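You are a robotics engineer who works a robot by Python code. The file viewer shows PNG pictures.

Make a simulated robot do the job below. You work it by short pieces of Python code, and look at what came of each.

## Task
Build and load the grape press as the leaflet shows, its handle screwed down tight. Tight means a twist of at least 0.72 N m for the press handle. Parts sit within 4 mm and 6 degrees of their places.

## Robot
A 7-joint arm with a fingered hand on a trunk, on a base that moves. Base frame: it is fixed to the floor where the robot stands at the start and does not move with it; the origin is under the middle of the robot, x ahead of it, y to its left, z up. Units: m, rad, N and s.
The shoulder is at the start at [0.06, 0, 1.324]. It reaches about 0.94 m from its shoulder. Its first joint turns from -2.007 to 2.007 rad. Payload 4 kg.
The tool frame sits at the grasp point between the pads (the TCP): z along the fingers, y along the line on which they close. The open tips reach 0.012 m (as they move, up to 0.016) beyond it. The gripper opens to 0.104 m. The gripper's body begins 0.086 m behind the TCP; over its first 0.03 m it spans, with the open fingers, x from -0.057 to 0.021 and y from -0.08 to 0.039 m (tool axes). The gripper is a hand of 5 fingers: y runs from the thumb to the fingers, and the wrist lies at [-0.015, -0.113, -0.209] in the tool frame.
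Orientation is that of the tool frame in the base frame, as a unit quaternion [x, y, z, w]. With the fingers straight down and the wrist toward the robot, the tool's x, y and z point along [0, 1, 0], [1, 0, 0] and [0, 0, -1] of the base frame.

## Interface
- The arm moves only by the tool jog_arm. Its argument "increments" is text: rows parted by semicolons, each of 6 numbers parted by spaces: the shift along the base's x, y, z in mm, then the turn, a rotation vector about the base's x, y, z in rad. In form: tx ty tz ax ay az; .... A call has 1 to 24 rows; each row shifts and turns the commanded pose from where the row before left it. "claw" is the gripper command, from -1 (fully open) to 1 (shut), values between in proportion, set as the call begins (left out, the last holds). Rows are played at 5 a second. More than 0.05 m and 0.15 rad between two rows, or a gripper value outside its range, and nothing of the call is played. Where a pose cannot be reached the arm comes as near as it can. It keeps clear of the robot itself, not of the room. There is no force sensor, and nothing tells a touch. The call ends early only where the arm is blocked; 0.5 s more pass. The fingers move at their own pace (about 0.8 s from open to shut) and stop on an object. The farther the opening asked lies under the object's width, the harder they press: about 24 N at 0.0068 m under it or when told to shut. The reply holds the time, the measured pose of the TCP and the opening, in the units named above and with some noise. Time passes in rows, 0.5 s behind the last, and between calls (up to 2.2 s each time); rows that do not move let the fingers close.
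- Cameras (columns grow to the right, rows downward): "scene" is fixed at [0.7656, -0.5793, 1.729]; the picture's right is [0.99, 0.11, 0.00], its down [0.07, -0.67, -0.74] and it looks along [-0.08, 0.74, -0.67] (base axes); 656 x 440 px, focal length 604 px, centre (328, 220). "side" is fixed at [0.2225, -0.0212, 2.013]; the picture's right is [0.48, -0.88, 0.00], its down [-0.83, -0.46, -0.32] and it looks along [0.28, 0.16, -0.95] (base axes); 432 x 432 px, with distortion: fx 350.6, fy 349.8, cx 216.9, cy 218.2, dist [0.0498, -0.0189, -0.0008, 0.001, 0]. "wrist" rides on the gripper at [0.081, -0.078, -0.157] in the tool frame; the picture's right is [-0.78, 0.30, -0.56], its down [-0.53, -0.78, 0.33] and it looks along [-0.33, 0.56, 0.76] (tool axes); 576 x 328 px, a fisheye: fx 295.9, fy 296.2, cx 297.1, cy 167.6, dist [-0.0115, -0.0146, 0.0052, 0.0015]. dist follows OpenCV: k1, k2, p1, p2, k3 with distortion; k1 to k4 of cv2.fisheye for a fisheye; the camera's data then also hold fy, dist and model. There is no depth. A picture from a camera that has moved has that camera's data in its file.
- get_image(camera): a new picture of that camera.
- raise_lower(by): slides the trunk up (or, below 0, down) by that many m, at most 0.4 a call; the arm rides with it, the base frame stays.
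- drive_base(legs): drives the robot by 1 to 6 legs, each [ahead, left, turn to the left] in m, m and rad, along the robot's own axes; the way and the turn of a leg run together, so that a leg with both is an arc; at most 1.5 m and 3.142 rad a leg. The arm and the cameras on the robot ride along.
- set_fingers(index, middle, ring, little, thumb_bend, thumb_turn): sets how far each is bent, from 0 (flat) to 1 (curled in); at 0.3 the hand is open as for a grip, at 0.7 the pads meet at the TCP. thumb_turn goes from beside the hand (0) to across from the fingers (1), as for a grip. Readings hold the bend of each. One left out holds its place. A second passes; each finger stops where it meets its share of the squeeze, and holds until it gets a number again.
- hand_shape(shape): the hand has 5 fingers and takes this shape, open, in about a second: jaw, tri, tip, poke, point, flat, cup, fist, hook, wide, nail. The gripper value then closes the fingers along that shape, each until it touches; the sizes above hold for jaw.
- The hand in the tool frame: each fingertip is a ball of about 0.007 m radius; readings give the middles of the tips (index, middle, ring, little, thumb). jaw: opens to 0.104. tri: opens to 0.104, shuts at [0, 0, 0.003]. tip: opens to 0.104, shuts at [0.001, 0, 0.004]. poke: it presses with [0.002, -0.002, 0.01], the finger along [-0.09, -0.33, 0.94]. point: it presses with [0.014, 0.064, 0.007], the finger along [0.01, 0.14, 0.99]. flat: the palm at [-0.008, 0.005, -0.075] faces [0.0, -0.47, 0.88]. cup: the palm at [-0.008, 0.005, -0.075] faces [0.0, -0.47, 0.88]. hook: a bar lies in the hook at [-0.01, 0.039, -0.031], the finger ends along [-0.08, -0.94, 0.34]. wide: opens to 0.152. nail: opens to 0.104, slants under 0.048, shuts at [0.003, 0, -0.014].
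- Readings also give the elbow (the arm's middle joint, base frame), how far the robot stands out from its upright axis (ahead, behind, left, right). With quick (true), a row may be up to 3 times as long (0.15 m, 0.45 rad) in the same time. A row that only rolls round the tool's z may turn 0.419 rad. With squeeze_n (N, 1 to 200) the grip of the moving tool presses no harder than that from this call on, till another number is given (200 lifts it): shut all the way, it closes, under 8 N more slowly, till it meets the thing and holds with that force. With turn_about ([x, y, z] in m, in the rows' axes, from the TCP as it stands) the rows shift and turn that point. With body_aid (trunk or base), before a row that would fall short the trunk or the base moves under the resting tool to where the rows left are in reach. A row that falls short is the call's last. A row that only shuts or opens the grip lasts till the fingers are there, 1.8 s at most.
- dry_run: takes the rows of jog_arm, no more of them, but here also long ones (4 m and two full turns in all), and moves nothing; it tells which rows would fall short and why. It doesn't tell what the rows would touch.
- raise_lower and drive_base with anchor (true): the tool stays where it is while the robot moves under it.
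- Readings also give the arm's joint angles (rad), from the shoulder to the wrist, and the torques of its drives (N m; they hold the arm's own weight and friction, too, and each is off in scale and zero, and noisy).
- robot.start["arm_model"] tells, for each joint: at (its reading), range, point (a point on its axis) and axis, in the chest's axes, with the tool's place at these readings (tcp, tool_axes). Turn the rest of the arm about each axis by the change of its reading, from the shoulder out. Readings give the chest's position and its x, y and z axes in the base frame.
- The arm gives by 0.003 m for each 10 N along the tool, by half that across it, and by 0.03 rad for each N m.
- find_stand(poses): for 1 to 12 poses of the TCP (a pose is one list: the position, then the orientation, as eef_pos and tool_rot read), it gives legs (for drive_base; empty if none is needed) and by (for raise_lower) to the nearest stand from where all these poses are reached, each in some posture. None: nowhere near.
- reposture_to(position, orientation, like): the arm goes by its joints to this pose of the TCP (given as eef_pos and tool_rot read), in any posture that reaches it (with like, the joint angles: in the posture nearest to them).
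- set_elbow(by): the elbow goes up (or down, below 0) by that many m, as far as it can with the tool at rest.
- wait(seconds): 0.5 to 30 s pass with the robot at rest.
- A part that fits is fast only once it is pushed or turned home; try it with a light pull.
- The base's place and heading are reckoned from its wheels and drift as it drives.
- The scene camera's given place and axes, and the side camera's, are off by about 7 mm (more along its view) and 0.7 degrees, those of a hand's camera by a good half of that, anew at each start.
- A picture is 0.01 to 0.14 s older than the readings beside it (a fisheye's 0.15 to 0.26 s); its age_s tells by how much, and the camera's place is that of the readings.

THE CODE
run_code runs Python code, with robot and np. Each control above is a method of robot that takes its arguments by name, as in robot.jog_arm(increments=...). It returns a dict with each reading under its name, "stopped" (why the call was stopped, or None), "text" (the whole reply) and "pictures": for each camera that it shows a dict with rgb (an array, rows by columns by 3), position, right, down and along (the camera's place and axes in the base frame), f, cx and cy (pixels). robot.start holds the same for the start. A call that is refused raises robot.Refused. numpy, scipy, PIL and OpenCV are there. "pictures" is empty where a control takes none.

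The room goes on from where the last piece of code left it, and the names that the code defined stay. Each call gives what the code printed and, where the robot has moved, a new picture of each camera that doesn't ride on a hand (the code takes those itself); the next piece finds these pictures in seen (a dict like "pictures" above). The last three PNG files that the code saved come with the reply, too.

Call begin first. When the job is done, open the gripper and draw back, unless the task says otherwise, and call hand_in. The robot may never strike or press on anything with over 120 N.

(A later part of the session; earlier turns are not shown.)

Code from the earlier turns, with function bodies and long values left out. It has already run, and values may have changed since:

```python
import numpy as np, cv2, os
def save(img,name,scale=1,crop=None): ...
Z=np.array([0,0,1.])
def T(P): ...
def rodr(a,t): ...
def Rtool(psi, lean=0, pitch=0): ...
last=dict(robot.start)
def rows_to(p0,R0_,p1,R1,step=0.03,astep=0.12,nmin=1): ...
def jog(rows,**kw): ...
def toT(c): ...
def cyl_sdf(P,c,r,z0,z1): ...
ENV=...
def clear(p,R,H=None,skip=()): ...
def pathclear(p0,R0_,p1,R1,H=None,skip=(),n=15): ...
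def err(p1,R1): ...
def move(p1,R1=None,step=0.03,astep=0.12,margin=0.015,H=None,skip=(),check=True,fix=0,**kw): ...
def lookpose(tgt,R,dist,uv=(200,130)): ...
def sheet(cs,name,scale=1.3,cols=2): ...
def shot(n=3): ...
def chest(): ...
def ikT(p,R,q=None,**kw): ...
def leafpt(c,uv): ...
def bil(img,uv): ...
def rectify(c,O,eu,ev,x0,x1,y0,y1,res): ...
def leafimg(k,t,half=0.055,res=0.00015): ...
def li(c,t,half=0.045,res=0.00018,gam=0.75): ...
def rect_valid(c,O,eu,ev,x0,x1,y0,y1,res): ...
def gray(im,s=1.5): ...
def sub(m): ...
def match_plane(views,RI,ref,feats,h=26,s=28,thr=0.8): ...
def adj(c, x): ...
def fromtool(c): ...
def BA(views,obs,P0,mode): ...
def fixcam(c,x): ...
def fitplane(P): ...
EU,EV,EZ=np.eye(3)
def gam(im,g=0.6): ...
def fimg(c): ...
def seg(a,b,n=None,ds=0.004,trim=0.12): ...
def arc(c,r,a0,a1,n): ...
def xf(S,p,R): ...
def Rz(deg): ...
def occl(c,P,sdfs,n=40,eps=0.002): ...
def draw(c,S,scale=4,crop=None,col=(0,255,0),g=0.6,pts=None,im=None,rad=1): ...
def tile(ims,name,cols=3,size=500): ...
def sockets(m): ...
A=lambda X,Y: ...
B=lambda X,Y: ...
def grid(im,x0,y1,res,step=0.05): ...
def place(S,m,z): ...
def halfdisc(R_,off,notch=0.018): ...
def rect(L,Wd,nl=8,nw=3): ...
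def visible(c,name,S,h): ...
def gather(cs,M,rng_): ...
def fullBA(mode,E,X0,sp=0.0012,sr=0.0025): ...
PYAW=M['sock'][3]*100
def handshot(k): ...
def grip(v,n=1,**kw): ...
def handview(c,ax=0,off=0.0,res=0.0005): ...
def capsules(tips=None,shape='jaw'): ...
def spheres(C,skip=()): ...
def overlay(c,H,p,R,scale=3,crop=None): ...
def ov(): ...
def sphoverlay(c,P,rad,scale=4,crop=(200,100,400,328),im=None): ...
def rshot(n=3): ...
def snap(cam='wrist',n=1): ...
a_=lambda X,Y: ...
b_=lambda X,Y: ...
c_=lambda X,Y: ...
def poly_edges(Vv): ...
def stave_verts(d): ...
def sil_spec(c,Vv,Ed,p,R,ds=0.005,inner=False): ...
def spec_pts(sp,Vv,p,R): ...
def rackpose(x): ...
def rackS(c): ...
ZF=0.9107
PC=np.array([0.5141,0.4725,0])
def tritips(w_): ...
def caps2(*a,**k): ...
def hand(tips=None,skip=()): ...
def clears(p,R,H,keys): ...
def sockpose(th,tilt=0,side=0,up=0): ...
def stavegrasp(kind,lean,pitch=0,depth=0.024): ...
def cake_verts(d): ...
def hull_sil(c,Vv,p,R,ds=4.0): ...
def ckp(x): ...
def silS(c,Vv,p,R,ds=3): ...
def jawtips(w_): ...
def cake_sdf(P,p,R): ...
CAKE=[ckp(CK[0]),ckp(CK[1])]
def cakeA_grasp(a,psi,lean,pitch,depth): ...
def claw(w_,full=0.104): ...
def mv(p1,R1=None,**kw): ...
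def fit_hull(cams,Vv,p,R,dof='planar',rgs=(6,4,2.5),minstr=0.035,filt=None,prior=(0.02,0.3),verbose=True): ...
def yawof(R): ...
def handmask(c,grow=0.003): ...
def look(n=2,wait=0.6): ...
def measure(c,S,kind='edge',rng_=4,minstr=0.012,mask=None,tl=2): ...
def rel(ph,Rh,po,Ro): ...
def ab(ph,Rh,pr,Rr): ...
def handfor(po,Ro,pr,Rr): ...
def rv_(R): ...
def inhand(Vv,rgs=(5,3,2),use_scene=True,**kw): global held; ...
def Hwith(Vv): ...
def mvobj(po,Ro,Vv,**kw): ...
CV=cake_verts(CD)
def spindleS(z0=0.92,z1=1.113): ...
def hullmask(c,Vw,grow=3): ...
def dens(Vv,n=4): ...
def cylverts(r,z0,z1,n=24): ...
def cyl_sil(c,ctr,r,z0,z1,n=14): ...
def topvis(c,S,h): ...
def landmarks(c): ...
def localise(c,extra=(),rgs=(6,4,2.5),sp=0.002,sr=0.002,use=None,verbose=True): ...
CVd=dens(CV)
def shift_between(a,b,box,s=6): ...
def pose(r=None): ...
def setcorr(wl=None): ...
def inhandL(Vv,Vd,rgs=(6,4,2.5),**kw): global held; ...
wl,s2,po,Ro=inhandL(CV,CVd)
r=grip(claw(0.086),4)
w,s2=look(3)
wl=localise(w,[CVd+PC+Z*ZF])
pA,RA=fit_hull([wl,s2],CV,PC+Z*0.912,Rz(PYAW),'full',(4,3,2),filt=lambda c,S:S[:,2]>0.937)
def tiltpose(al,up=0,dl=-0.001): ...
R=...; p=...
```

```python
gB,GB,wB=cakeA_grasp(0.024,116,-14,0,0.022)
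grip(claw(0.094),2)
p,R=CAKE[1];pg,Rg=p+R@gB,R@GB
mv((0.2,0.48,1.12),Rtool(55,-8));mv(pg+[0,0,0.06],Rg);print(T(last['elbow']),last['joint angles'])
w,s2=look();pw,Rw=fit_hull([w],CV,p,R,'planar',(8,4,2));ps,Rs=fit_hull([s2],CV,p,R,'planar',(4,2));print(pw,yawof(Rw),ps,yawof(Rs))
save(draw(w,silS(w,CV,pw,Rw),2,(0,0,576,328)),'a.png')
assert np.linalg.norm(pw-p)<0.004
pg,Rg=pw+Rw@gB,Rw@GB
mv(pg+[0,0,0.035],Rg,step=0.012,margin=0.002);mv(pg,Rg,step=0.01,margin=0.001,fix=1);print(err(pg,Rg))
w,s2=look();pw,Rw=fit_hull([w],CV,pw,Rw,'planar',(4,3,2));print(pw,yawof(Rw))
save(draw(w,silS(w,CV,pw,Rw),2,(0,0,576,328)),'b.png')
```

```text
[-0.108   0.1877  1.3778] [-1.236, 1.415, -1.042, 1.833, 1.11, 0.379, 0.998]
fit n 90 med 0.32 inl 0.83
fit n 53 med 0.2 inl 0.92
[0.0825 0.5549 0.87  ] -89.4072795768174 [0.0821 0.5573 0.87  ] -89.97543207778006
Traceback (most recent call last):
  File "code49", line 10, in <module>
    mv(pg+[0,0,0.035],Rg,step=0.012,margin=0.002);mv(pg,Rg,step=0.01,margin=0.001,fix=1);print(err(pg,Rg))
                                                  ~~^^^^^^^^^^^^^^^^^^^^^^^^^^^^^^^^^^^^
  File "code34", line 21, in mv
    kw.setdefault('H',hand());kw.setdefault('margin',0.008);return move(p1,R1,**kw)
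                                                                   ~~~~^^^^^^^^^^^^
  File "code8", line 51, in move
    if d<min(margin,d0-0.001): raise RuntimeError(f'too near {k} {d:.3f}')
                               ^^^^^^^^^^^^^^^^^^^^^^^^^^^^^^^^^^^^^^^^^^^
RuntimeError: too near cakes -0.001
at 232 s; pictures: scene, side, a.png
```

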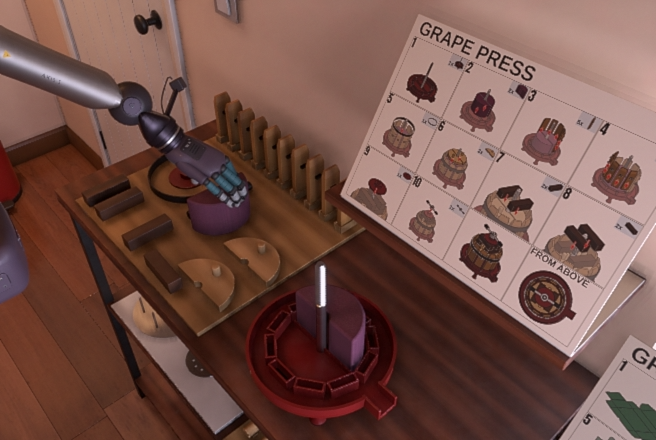

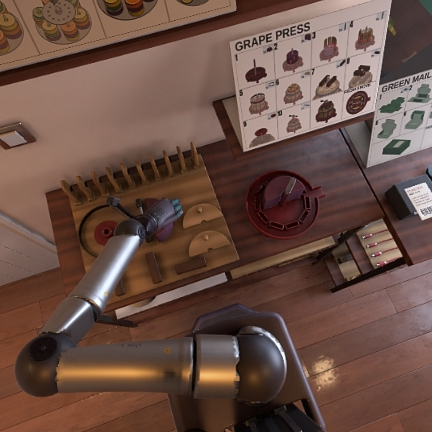

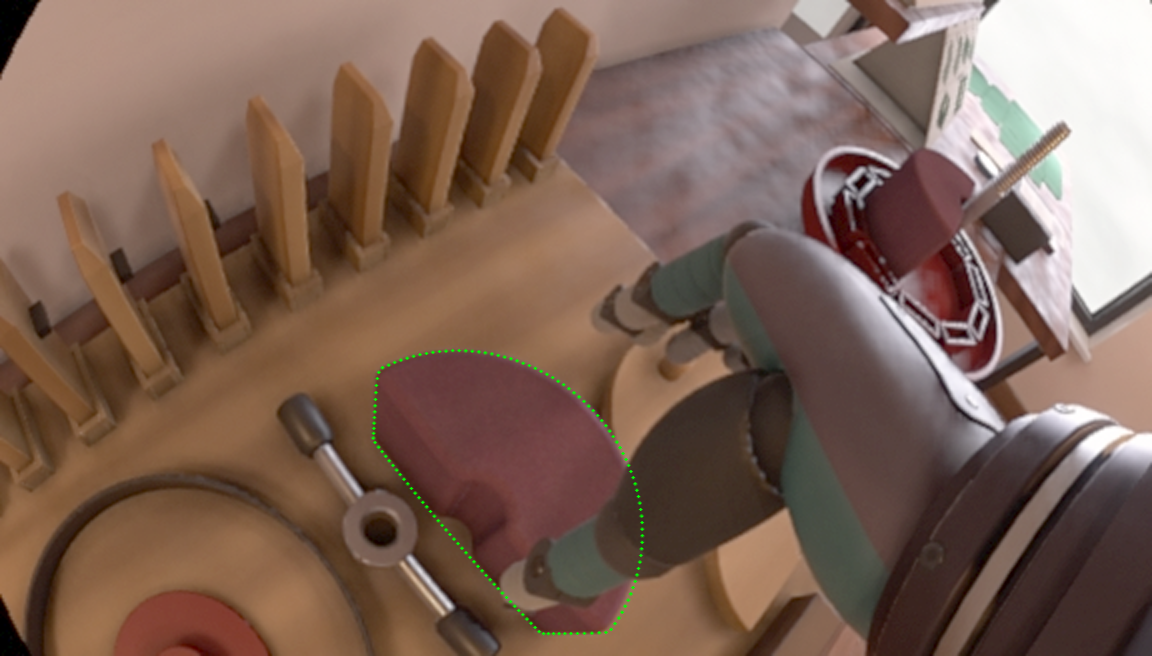

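```python
CAKE[1]=(pw,Rw)
for ww in (0.084,0.088,0.094):
    print(ww,[clears(pg+Rg[:,1]*o,Rg,hand(jawtips(ww)),['cakes'])['cakes'] for o in (0,-0.002,-0.004,-0.006)])
grip(claw(0.088),2);print(last['gripper_width'])
pg1=pg-Rg[:,1]*0.003
mv(pg1+[0,0,0.03],Rg,step=0.012,margin=0.001);mv(pg1,Rg,step=0.01,margin=0.0,fix=1);print(err(pg1,Rg))
w,s2=look();pw,Rw=fit_hull([w],CV,pw,Rw,'planar',(4,3,2));print(pw,yawof(Rw))
save(draw(w,silS(w,CV,pw,Rw),2,(0,0,576,328)),'b.png')
```

```text
0.084 [-2.3, -0.5, -0.5, -2.5]
0.088 [-1.8, -0.0, 1.2, -0.5]
0.094 [-0.7, -0.4, 1.1, 2.5]
0.0882
(array([-0.8616, -0.8213,  0.4033]), array([ 0.0185,  0.0016, -0.0427]))
fit n 107 med 0.23 inl 0.86
[0.0819 0.5563 0.87  ] -90.50821825656642
at 237 s; pictures: scene, side, b.png
```

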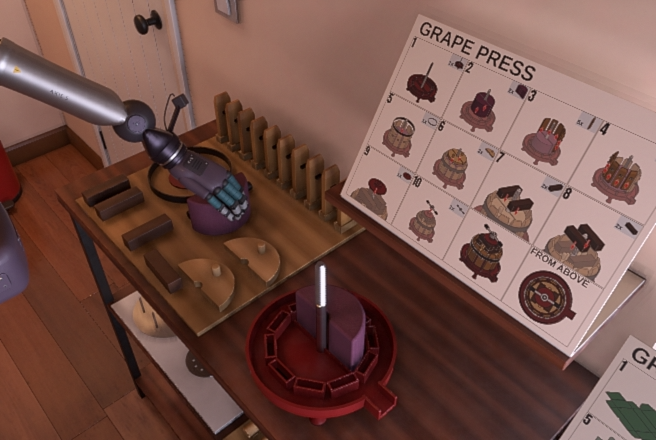

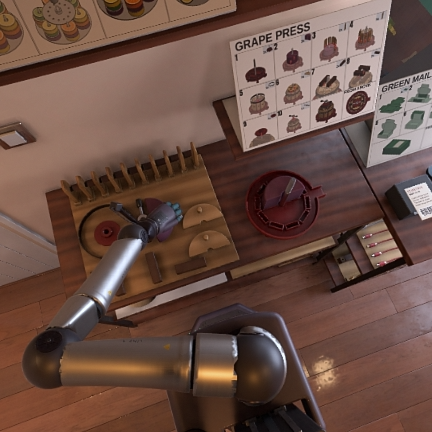

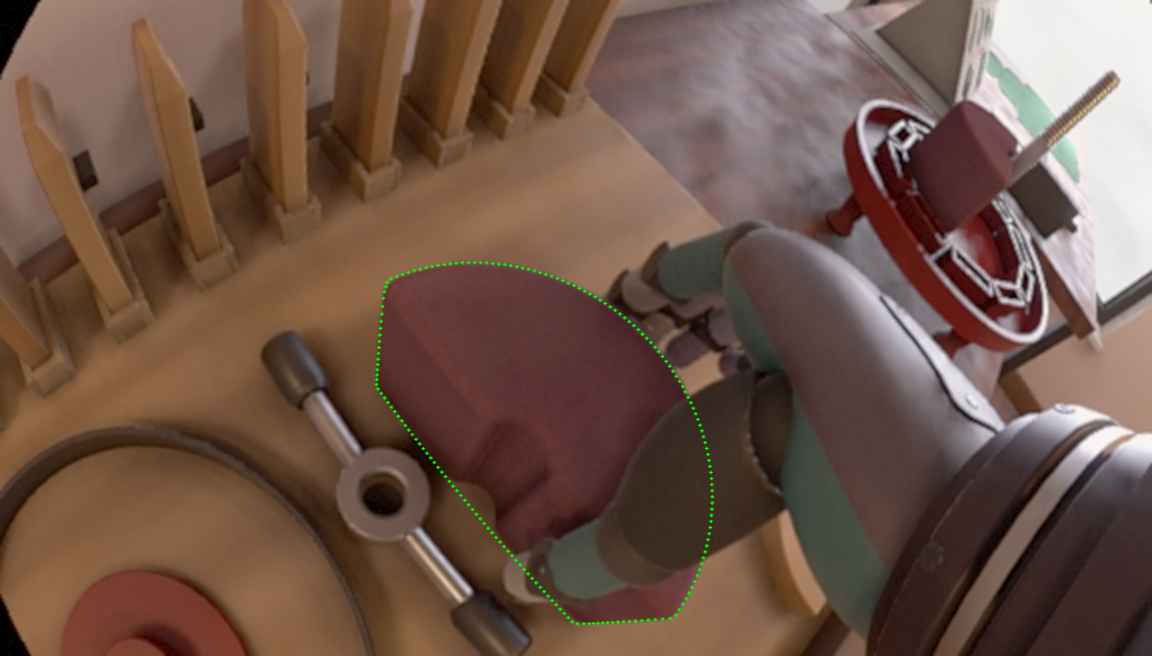

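```python
r=grip(1,4);print(r['gripper_width'],r['bend'],r['fingertips'],r['joint torques'])
w,s2=look();pw,Rw=fit_hull([w],CV,pw,Rw,'planar',(6,3,2));print(pw,yawof(Rw));held=rel(*w['hand'],pw,Rw)
del ENV['cakes'];OCC=[CVd@CAKE[0][1].T+CAKE[0][0]]
p,R=pose();r=mv(p+[0.002,0,0.02],R,step=0.006)
w,s2,po,Ro=inhand(CV,(8,5,3,2));print(rv_(Ro@Rw.T),[(held[1].T@(np.array(t)-held[0])).round(4) for t in last['fingertips']])
save(draw(w,silS(w,CV,po,Ro),2,(0,0,576,328)),'a.png');save(draw(s2,silS(s2,CV,po,Ro),5,(130,110,330,290)),'b.png')
```

```text
0.0615 [0.4, 0.44, 0.48, 0.49, 0.51, 1.0] [[0.006, 0.0452, 0.0044], [-0.0107, 0.0411, 0.0045], [-0.0264, 0.0363, 0.0003], [-0.0416, 0.0343, -0.0096], [-0.0006, -0.0365, 0.0029]] [0.45, -17.15, -8.01, 1.23, -0.05, -1.02, -0.05]
fit n 113 med 0.27 inl 0.81
[0.0846 0.5528 0.87  ] -87.90873473788672
fit n 153 med 0.22 inl 0.87
obj [0.0859 0.5548 0.8887] [  0.71  -0.66 -88.  ] shift in hand [-1.2  1.3  1.6] [-1.03 -0.63 -0.1 ] width 0.0607
[ 0.05 -0.87 -0.09] [array([-0.0184,  0.0704,  0.0625]), array([-0.0018,  0.0731,  0.0586]), array([0.0142, 0.0754, 0.0585]), array([0.03  , 0.0804, 0.0647]), array([ 0.0212, -0.0014,  0.0639])]
at 241 s; pictures: scene, side, a.png, b.png
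```

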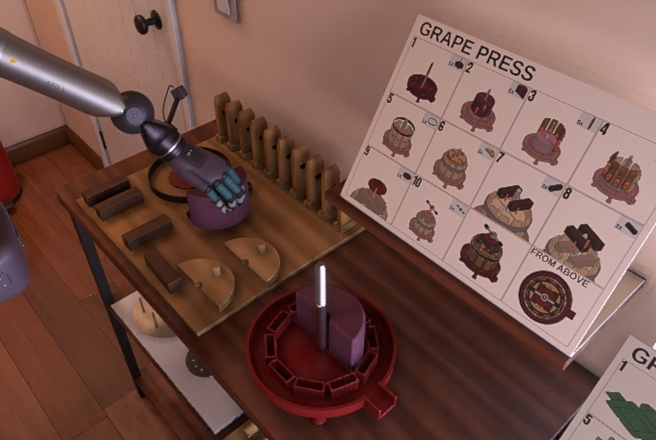

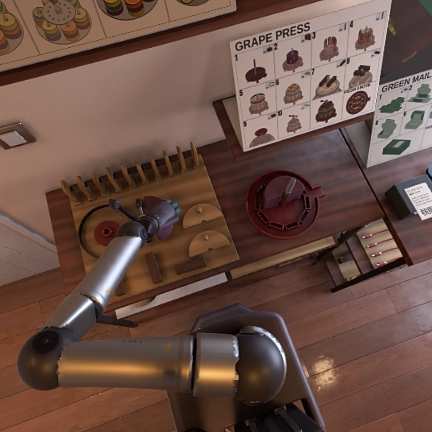

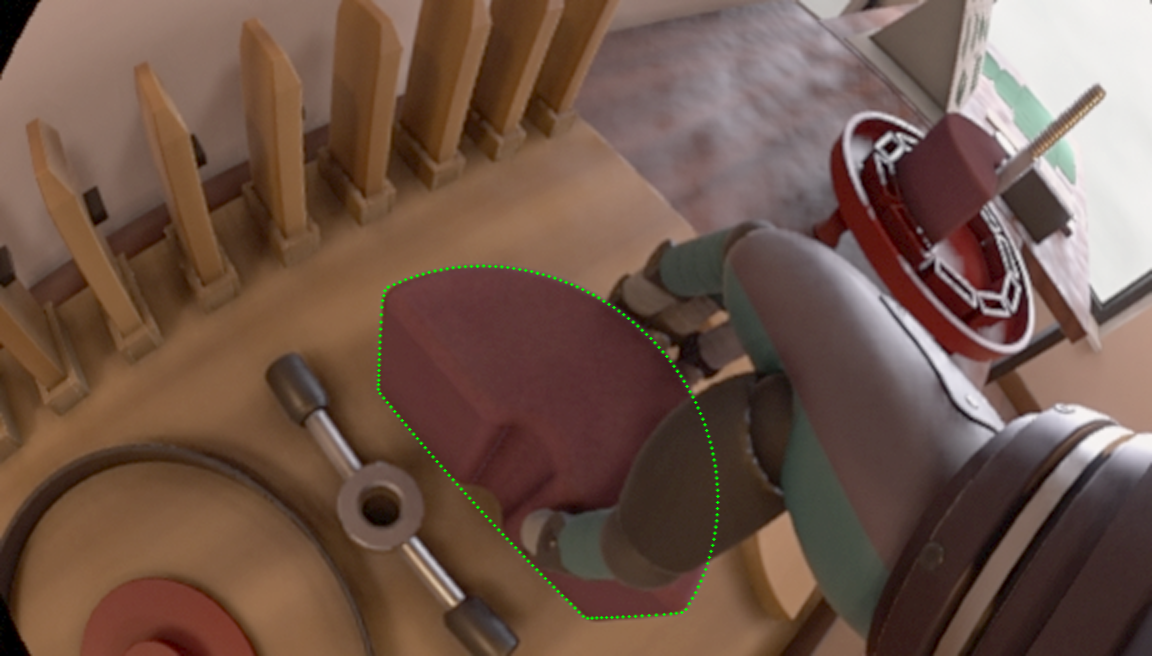

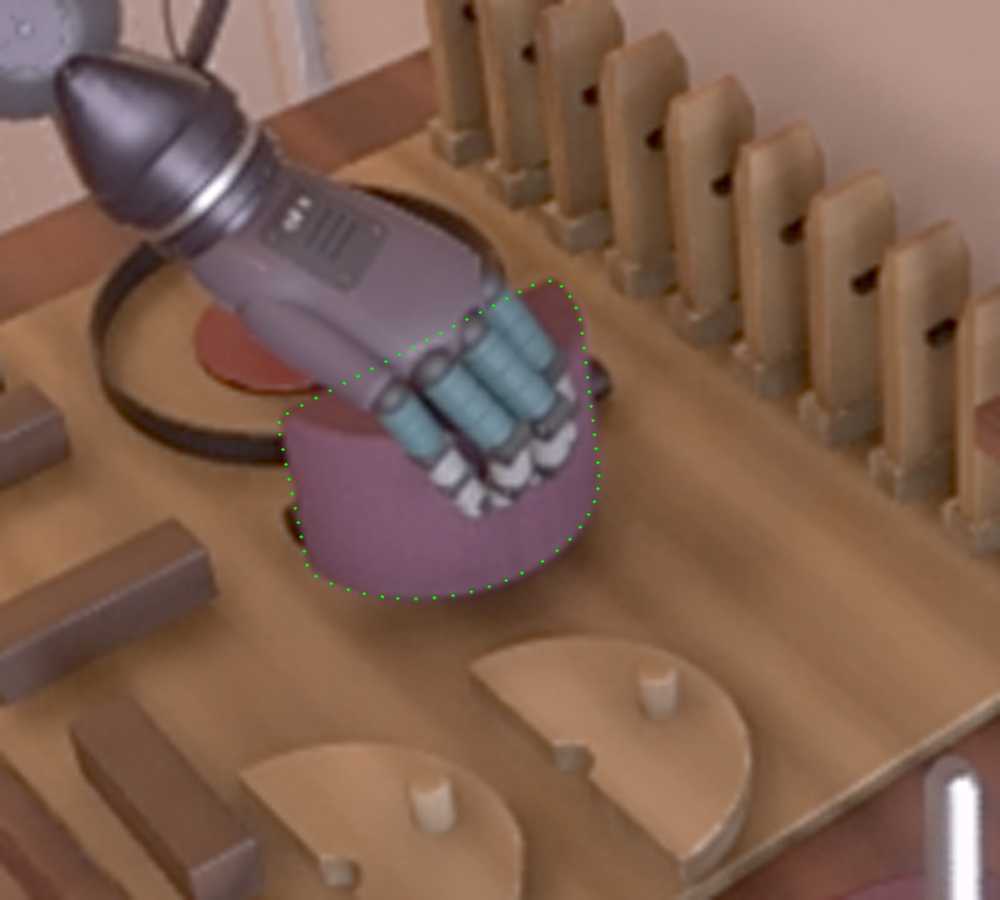

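```python
mvobj([0.095,0.55,0.965],Rz(-90),CV,step=0.015,skip=('low',))
mvobj([0.28,0.43,0.965],Rz(-150),CV,step=0.018,astep=0.09);print(T(last['elbow']),last['joint angles'])
mvobj(PC+[-0.06,-0.035,0.965],Rz(-179),CV,step=0.018,astep=0.09);print(T(last['elbow']),last['joint angles'])
wl,s2,po,Ro=inhandL(CV,CVd)
save(draw(wl,np.vstack([silS(wl,CV,po,Ro),spindleS()]+[l[0] for l in landmarks(wl)]),2.5,(0,0,576,328)),'a.png')
```

```text
[-0.1015  0.2081  1.3401] [-1.166, 1.527, -1.225, 2.084, 1.03, 0.927, 1.676]
[0.0265 0.3577 1.3145] [-0.597, 1.628, -1.297, 1.806, 1.016, 1.101, 1.813]
loc {'sock': 37, 'rim': 30} med 0.21 hand shift [1.  0.8 0.5] [ 0.04 -0.04  0.01]
obj [0.4552 0.4399 0.9608] rel press [-58.9 -32.6 960.8] [  -4.02   -0.93 -178.93] shift in hand [-3.2 -1.4  0.5] [ 0.49 -3.21 -0.17] width 0.0603
at 249 s; pictures: scene, side, a.png
```

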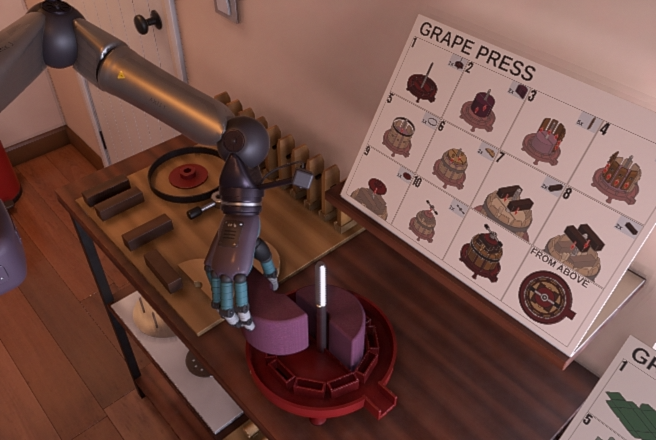

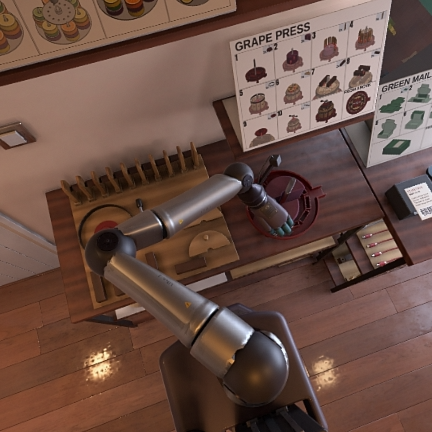

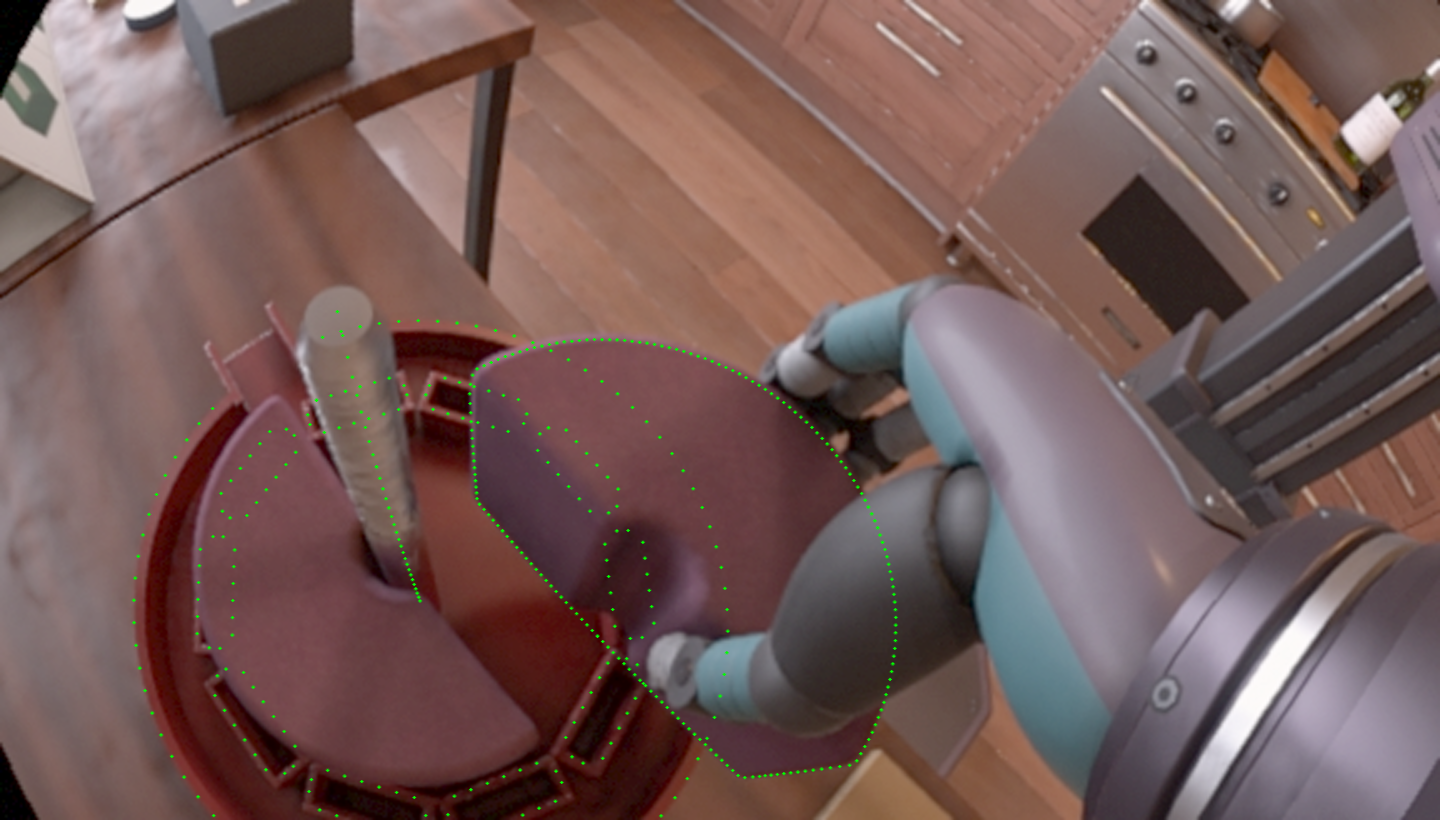

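```python
mvobj(PC+[-0.001,-0.02,0.96],Rz(180+PYAW),CV,step=0.012,margin=0.003)
p2,R2=tiltpose(10,0.033);mvobj(p2,R2,CV,step=0.008,astep=0.05,check=False)
wl,s2,po,Ro=inhandL(CV,CVd);print('err',((po-p2)*1000).round(1),rv_(Ro@R2.T),last['joint torques'])
p2,R2=tiltpose(10,0.026);mvobj(p2,R2,CV,step=0.005,astep=0.05,check=False)
p2,R2=tiltpose(10,0.010);mvobj(p2,R2,CV,step=0.005,astep=0.05,check=False)
wl,s2,po,Ro=inhandL(CV,CVd);print('err',((po-p2)*1000).round(1),rv_(Ro@R2.T),last['joint torques'])
print(clears(*wl['hand'],hand(),['spindle','cakeA']))
save(draw(wl,np.vstack([silS(wl,CV,po,Ro),spindleS()]+[l[0] for l in landmarks(wl)]),2.5,(0,0,576,328)),'a.png');save(draw(s2,silS(s2,CV,po,Ro),5,(200,200,420,420)),'b.png')
```

```text
loc {'sock': 5, 'rim': 20} med 0.17 hand shift [ 0.8 -0.1  0.3] [ 0.01 -0.02 -0.  ]
obj [0.514  0.472  0.9556] rel press [ -0.1  -0.5 955.6] [  -0.39   14.01 -176.93] shift in hand [-2.8 -0.2  0.3] [ 0.28 -0.75 -2.13] width 0.0599
err [-0.1 -0.4 -0.5] [-0.95  0.03  2.21] [-0.3, -16.74, -10.18, 1.42, -0.64, -0.9, 0.1]
loc {'sock': 7, 'rim': 21} med 0.13 hand shift [1.2 2.2 1.1] [ 0.05 -0.03 -0.  ]
obj [0.5147 0.4717 0.9341] rel press [  0.6  -0.8 934.1] [  -0.48   15.8  -179.22] shift in hand [-0.6 -0.2 -0.3] [ 0.12 -0.64  0.23] width 0.0599
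err [ 0.6 -0.8  1. ] [ 0.07  0.3  -0.21] [-0.27, -16.94, -10.01, 1.93, -0.62, -0.9, 0.08]
{'spindle': 4.9, 'cakeA': 7.7}
at 256 s; pictures: scene, side, a.png, b.png
```

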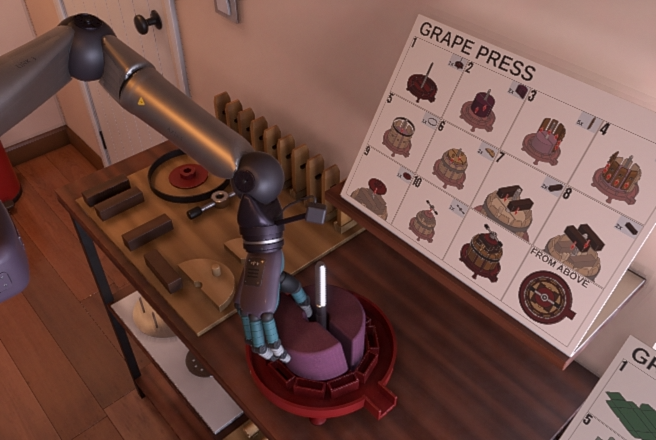

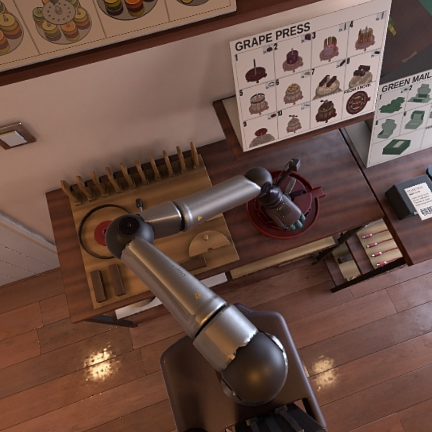

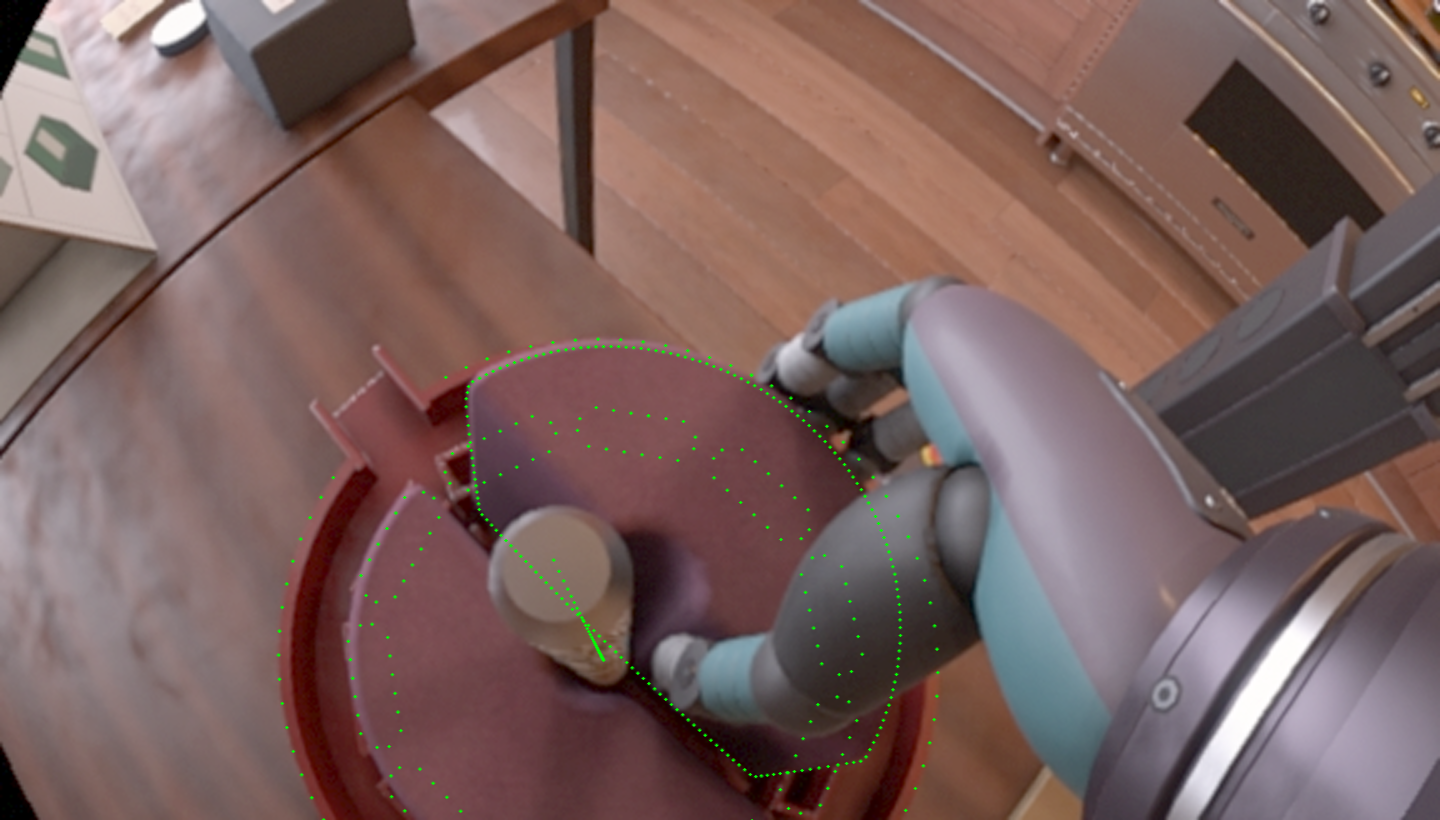

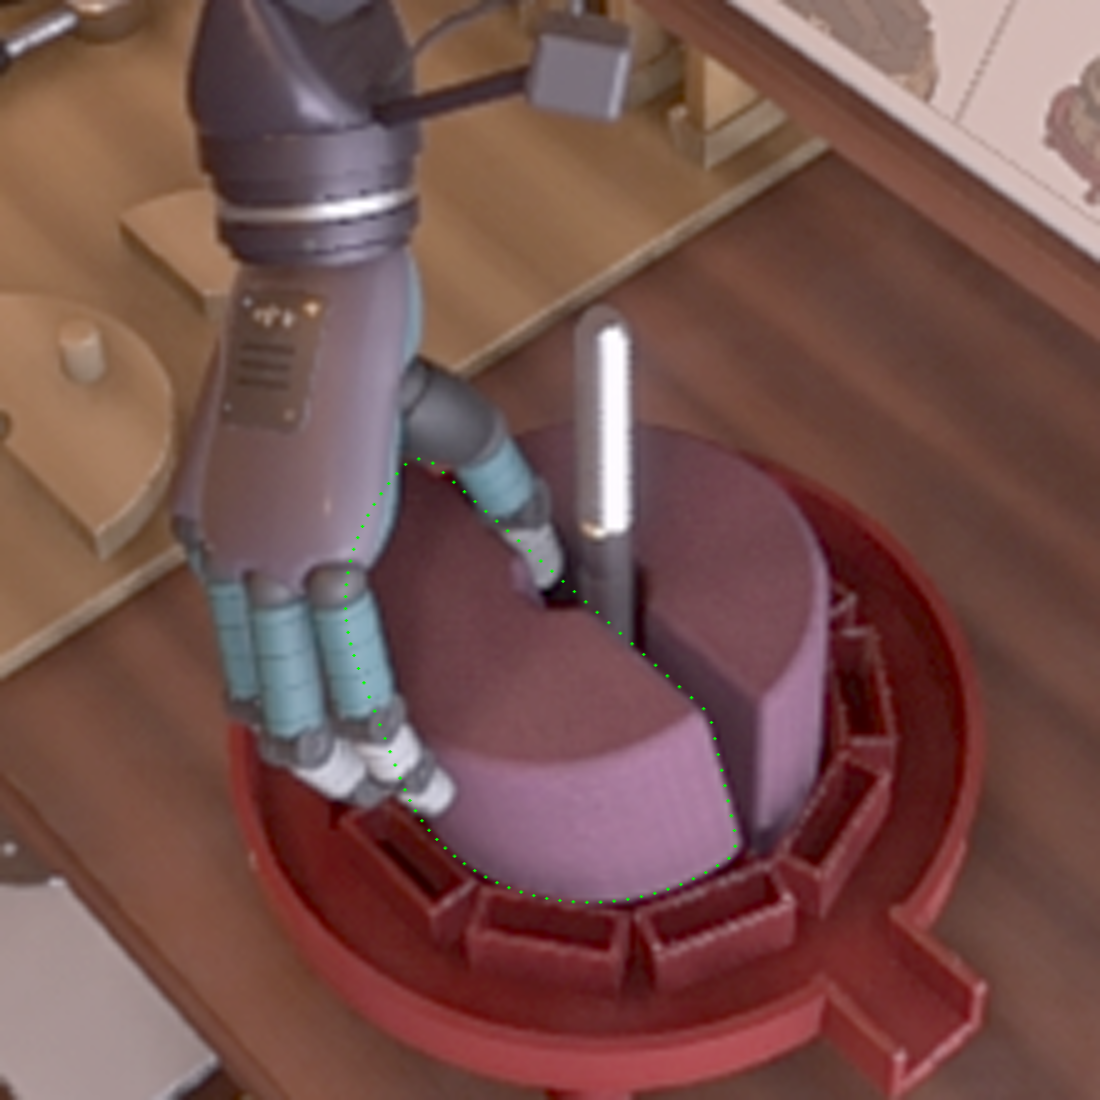

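```python
p2,R2=tiltpose(9.5,-0.001,-0.0005);mvobj(p2,R2,CV,step=0.003,astep=0.05,check=False)
wl,s2,po,Ro=inhandL(CV,CVd);print('err',((po-p2)*1000).round(1),rv_(Ro@R2.T),last['joint torques'])
p2,R2=tiltpose(7.5,-0.001,-0.0005);mvobj(p2,R2,CV,step=0.003,astep=0.015,check=False)
wl,s2,po,Ro=inhandL(CV,CVd);print('err',((po-p2)*1000).round(1),rv_(Ro@R2.T),last['joint torques'])
print(clears(*wl['hand'],hand(),['spindle','cakeA']))
save(draw(s2,silS(s2,CV,po,Ro),5,(200,200,420,420)),'b.png')
```

```text
loc {'sock': 5, 'rim': 30} med 0.13 hand shift [1.6 1.2 0.5] [ 0.03 -0.03 -0.01]
obj [0.5171 0.4743 0.9258] rel press [  3.    1.8 925.8] [ -2.12 -17.24 178.53] shift in hand [ 3.4 -0.9 -1.1] [0.65 1.85 0.74] width 0.0599
err [3.  2.3 4.3] [ 1.54 -1.29 -1.06] [-0.34, -16.23, -8.66, 1.67, -0.39, -0.51, 0.04]
loc {'sock': 5, 'rim': 25} med 0.1 hand shift [0.2 1.2 1.1] [ 0.02 -0.01 -0.01]
obj [0.5171 0.4726 0.9213] rel press [  3.    0.1 921.3] [   3.38   10.43 -179.06] shift in hand [ 2.6  1.7 -0. ] [-1.5   1.53 -0.6 ] width 0.0596
err [3.  0.2 2.1] [-0.83 -2.2   0.15] [0.0, -15.31, -6.29, 2.1, -0.29, 0.3, -0.05]
{'spindle': 4.1, 'cakeA': 0.8}
at 260 s; pictures: scene, side, b.png
```

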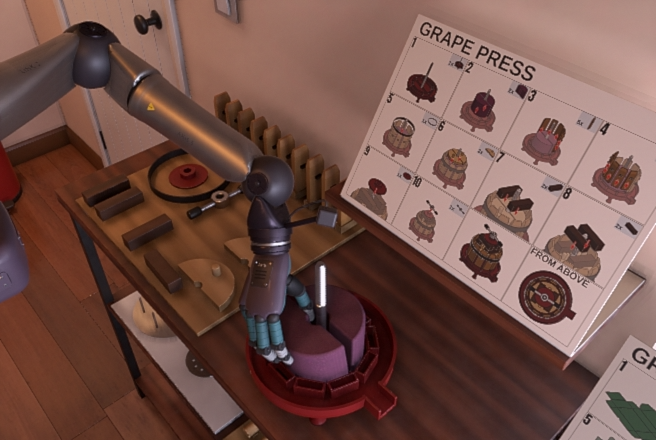

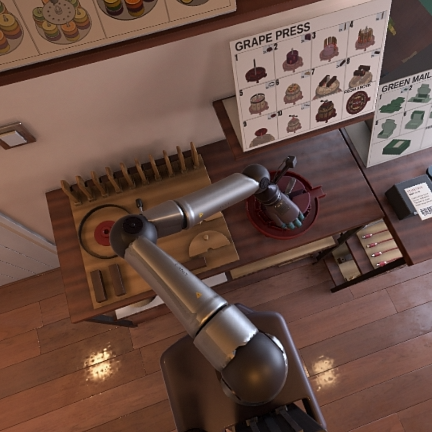

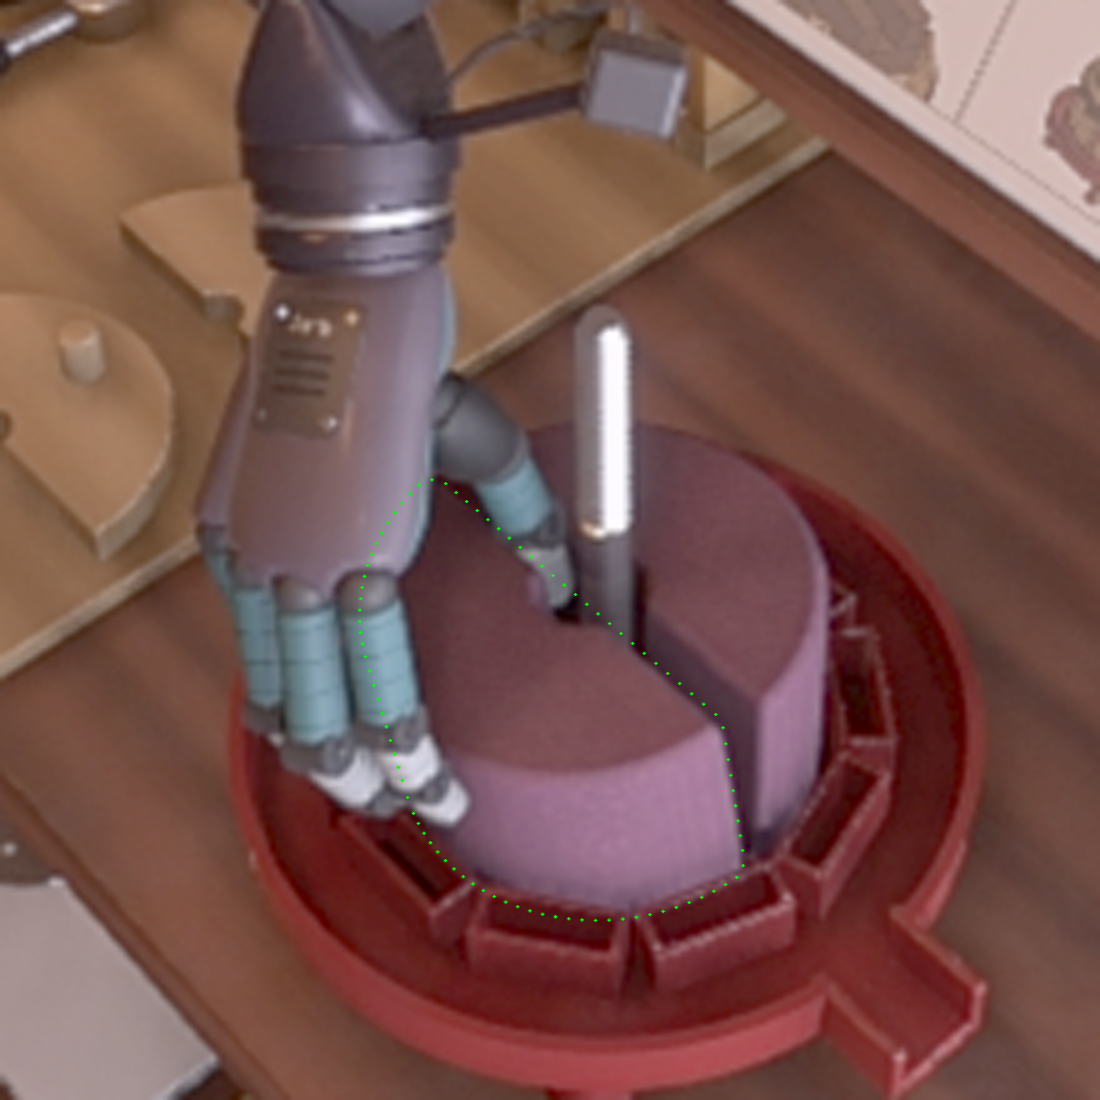

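```python
pb,Rb=fit_hull([wl,s2],CV,po,Ro,'full',(3,2),filt=lambda c,S:(S[:,2]>0.94));print(((pb-p2)*1000).round(1),rv_(Rb@R2.T))
pb2,Rb2=fit_hull([s2],CV,p2,R2,'full',(3,2),filt=lambda c,S:(S[:,2]>0.94),prior=(0.003,0.03));print(((pb2-p2)*1000).round(1),rv_(Rb2@R2.T))
save(draw(wl,np.vstack([silS(wl,CV,pb,Rb),spindleS()]),2.5,(0,0,576,328)),'a.png');save(draw(s2,silS(s2,CV,pb,Rb),7,(250,250,400,410)),'b.png')
```

```text
fit n 94 med 0.25 inl 0.72
[2.4 1.4 2.5] [ 0.22 -1.13 -0.36]
fit n 25 med 0.08 inl 0.92
[1.  2.9 0.3] [ 0.81 -0.1  -0.6 ]
at 260 s; pictures: a.png, b.png
```

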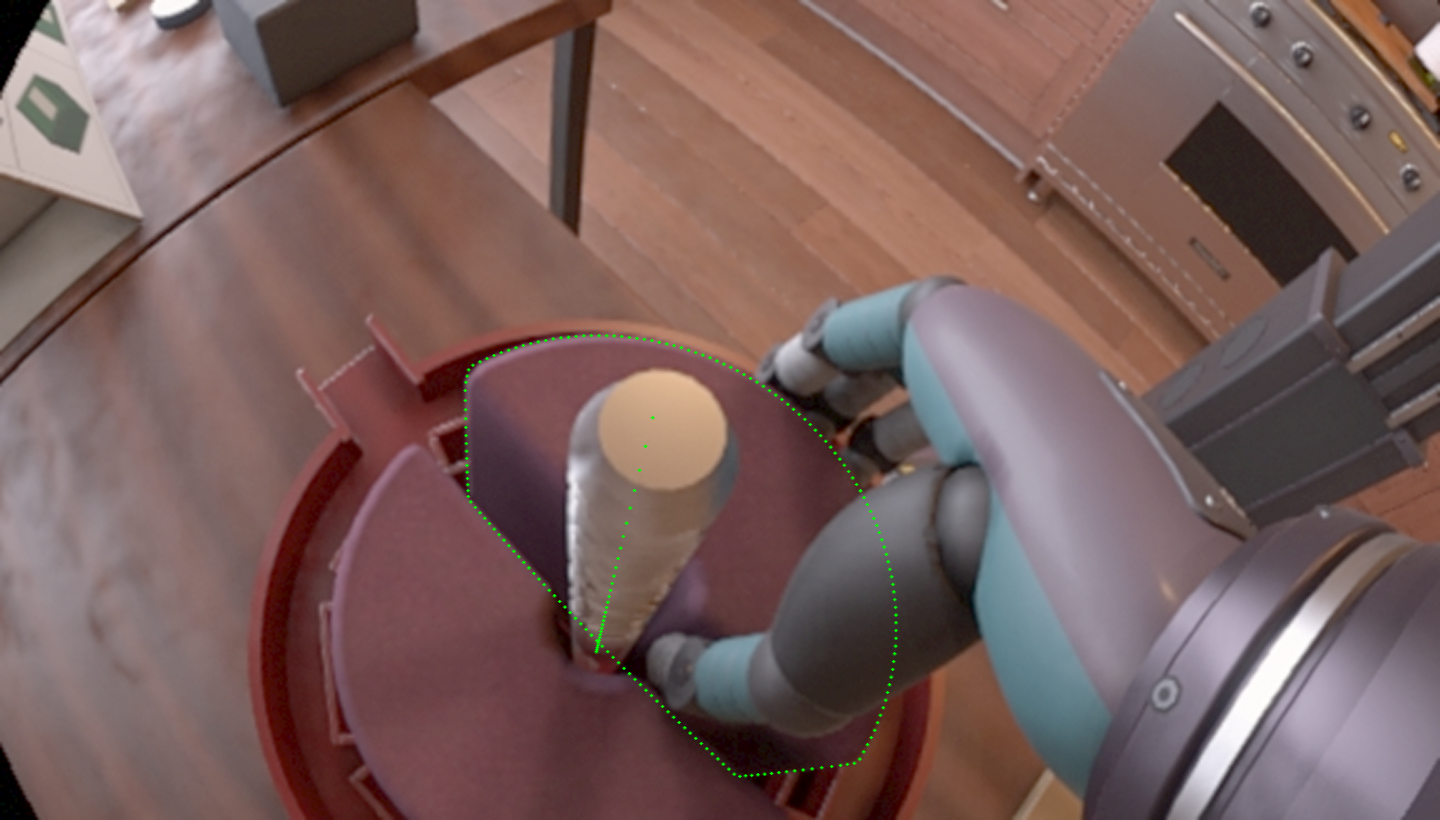

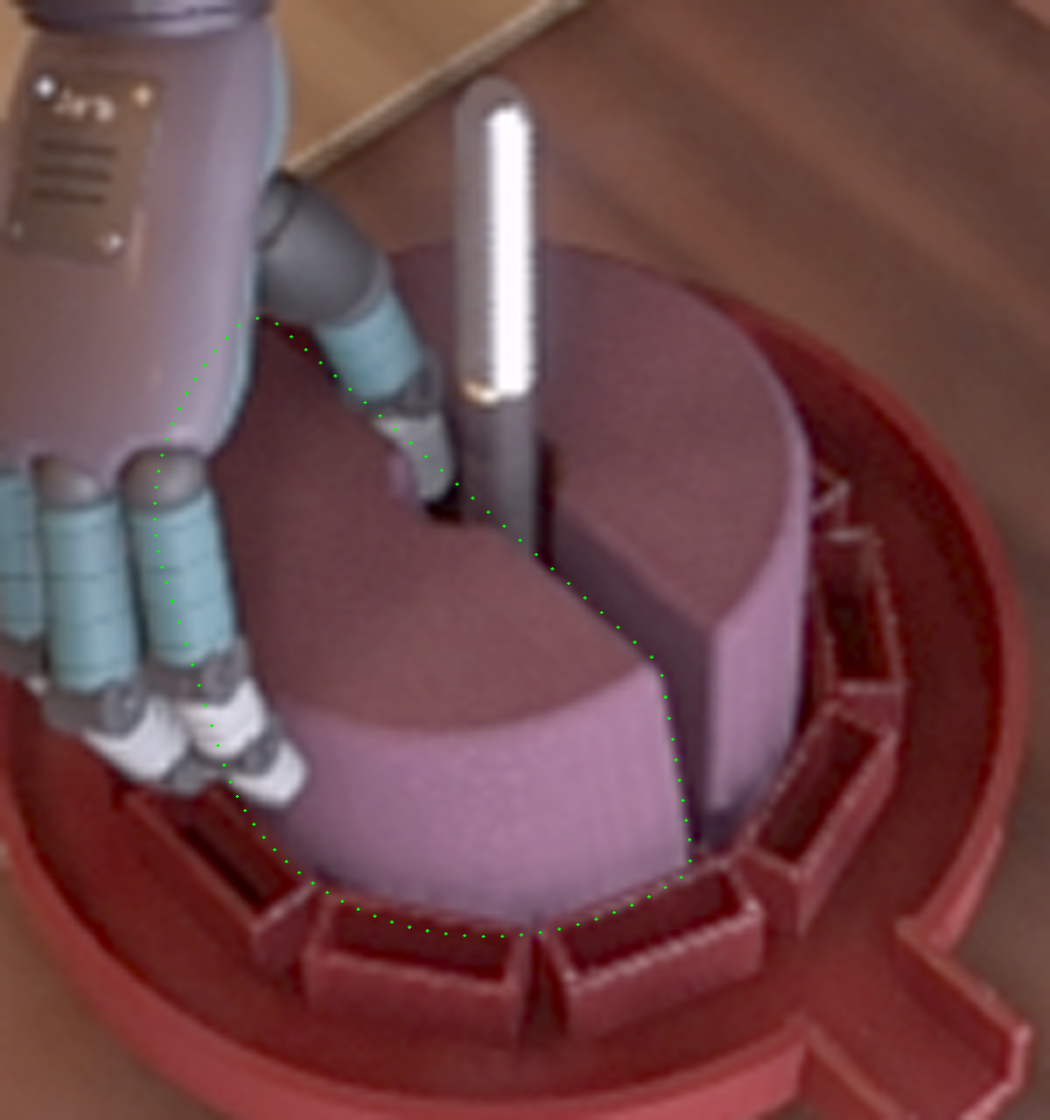

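```python
p,R=pose();jog(rows_to(p,R,p+[-0.0012,-0.002,0.001],R,0.002));print(last['joint torques'])
p,R=pose();y=R[:,1]*[1,1,0]
r=jog(rows_to(p,R,p+y*0.002,R,0.001)+[np.zeros(6)],claw=claw(0.073));print(r['gripper_width'],r['fingertips'],r['joint torques'])
s3=snap('scene')
p,R=pose();r=jog(rows_to(p,R,p+[-0.002,0.001,0.022],R,0.002));print(r['joint torques']);s4=snap('scene')
p,R=pose();r=jog(rows_to(p,R,p+[-0.01,0,0.04],R,0.012))
w,s2=look(3)
tile([gam(c['rgb'][250:410,250:400]) for c in (s3,s4,s2)],'a.png',3,500);save(gam(w['rgb']),'b.png',2)
```

```text
[-0.56, -15.36, -5.53, 2.68, -0.31, 0.65, -0.15]
0.0745 [[0.0056, 0.044, 0.0044], [-0.0116, 0.0433, 0.0045], [-0.0273, 0.0444, -0.0005], [-0.0422, 0.0424, -0.0116], [-0.0002, -0.0472, 0.0031]] [0.38, -15.63, -7.45, 2.74, -0.74, 0.14, -0.05]
[-0.43, -16.25, -7.88, 1.5, -0.41, -0.35, -0.02]
at 267 s; pictures: scene, side, a.png, b.png
```

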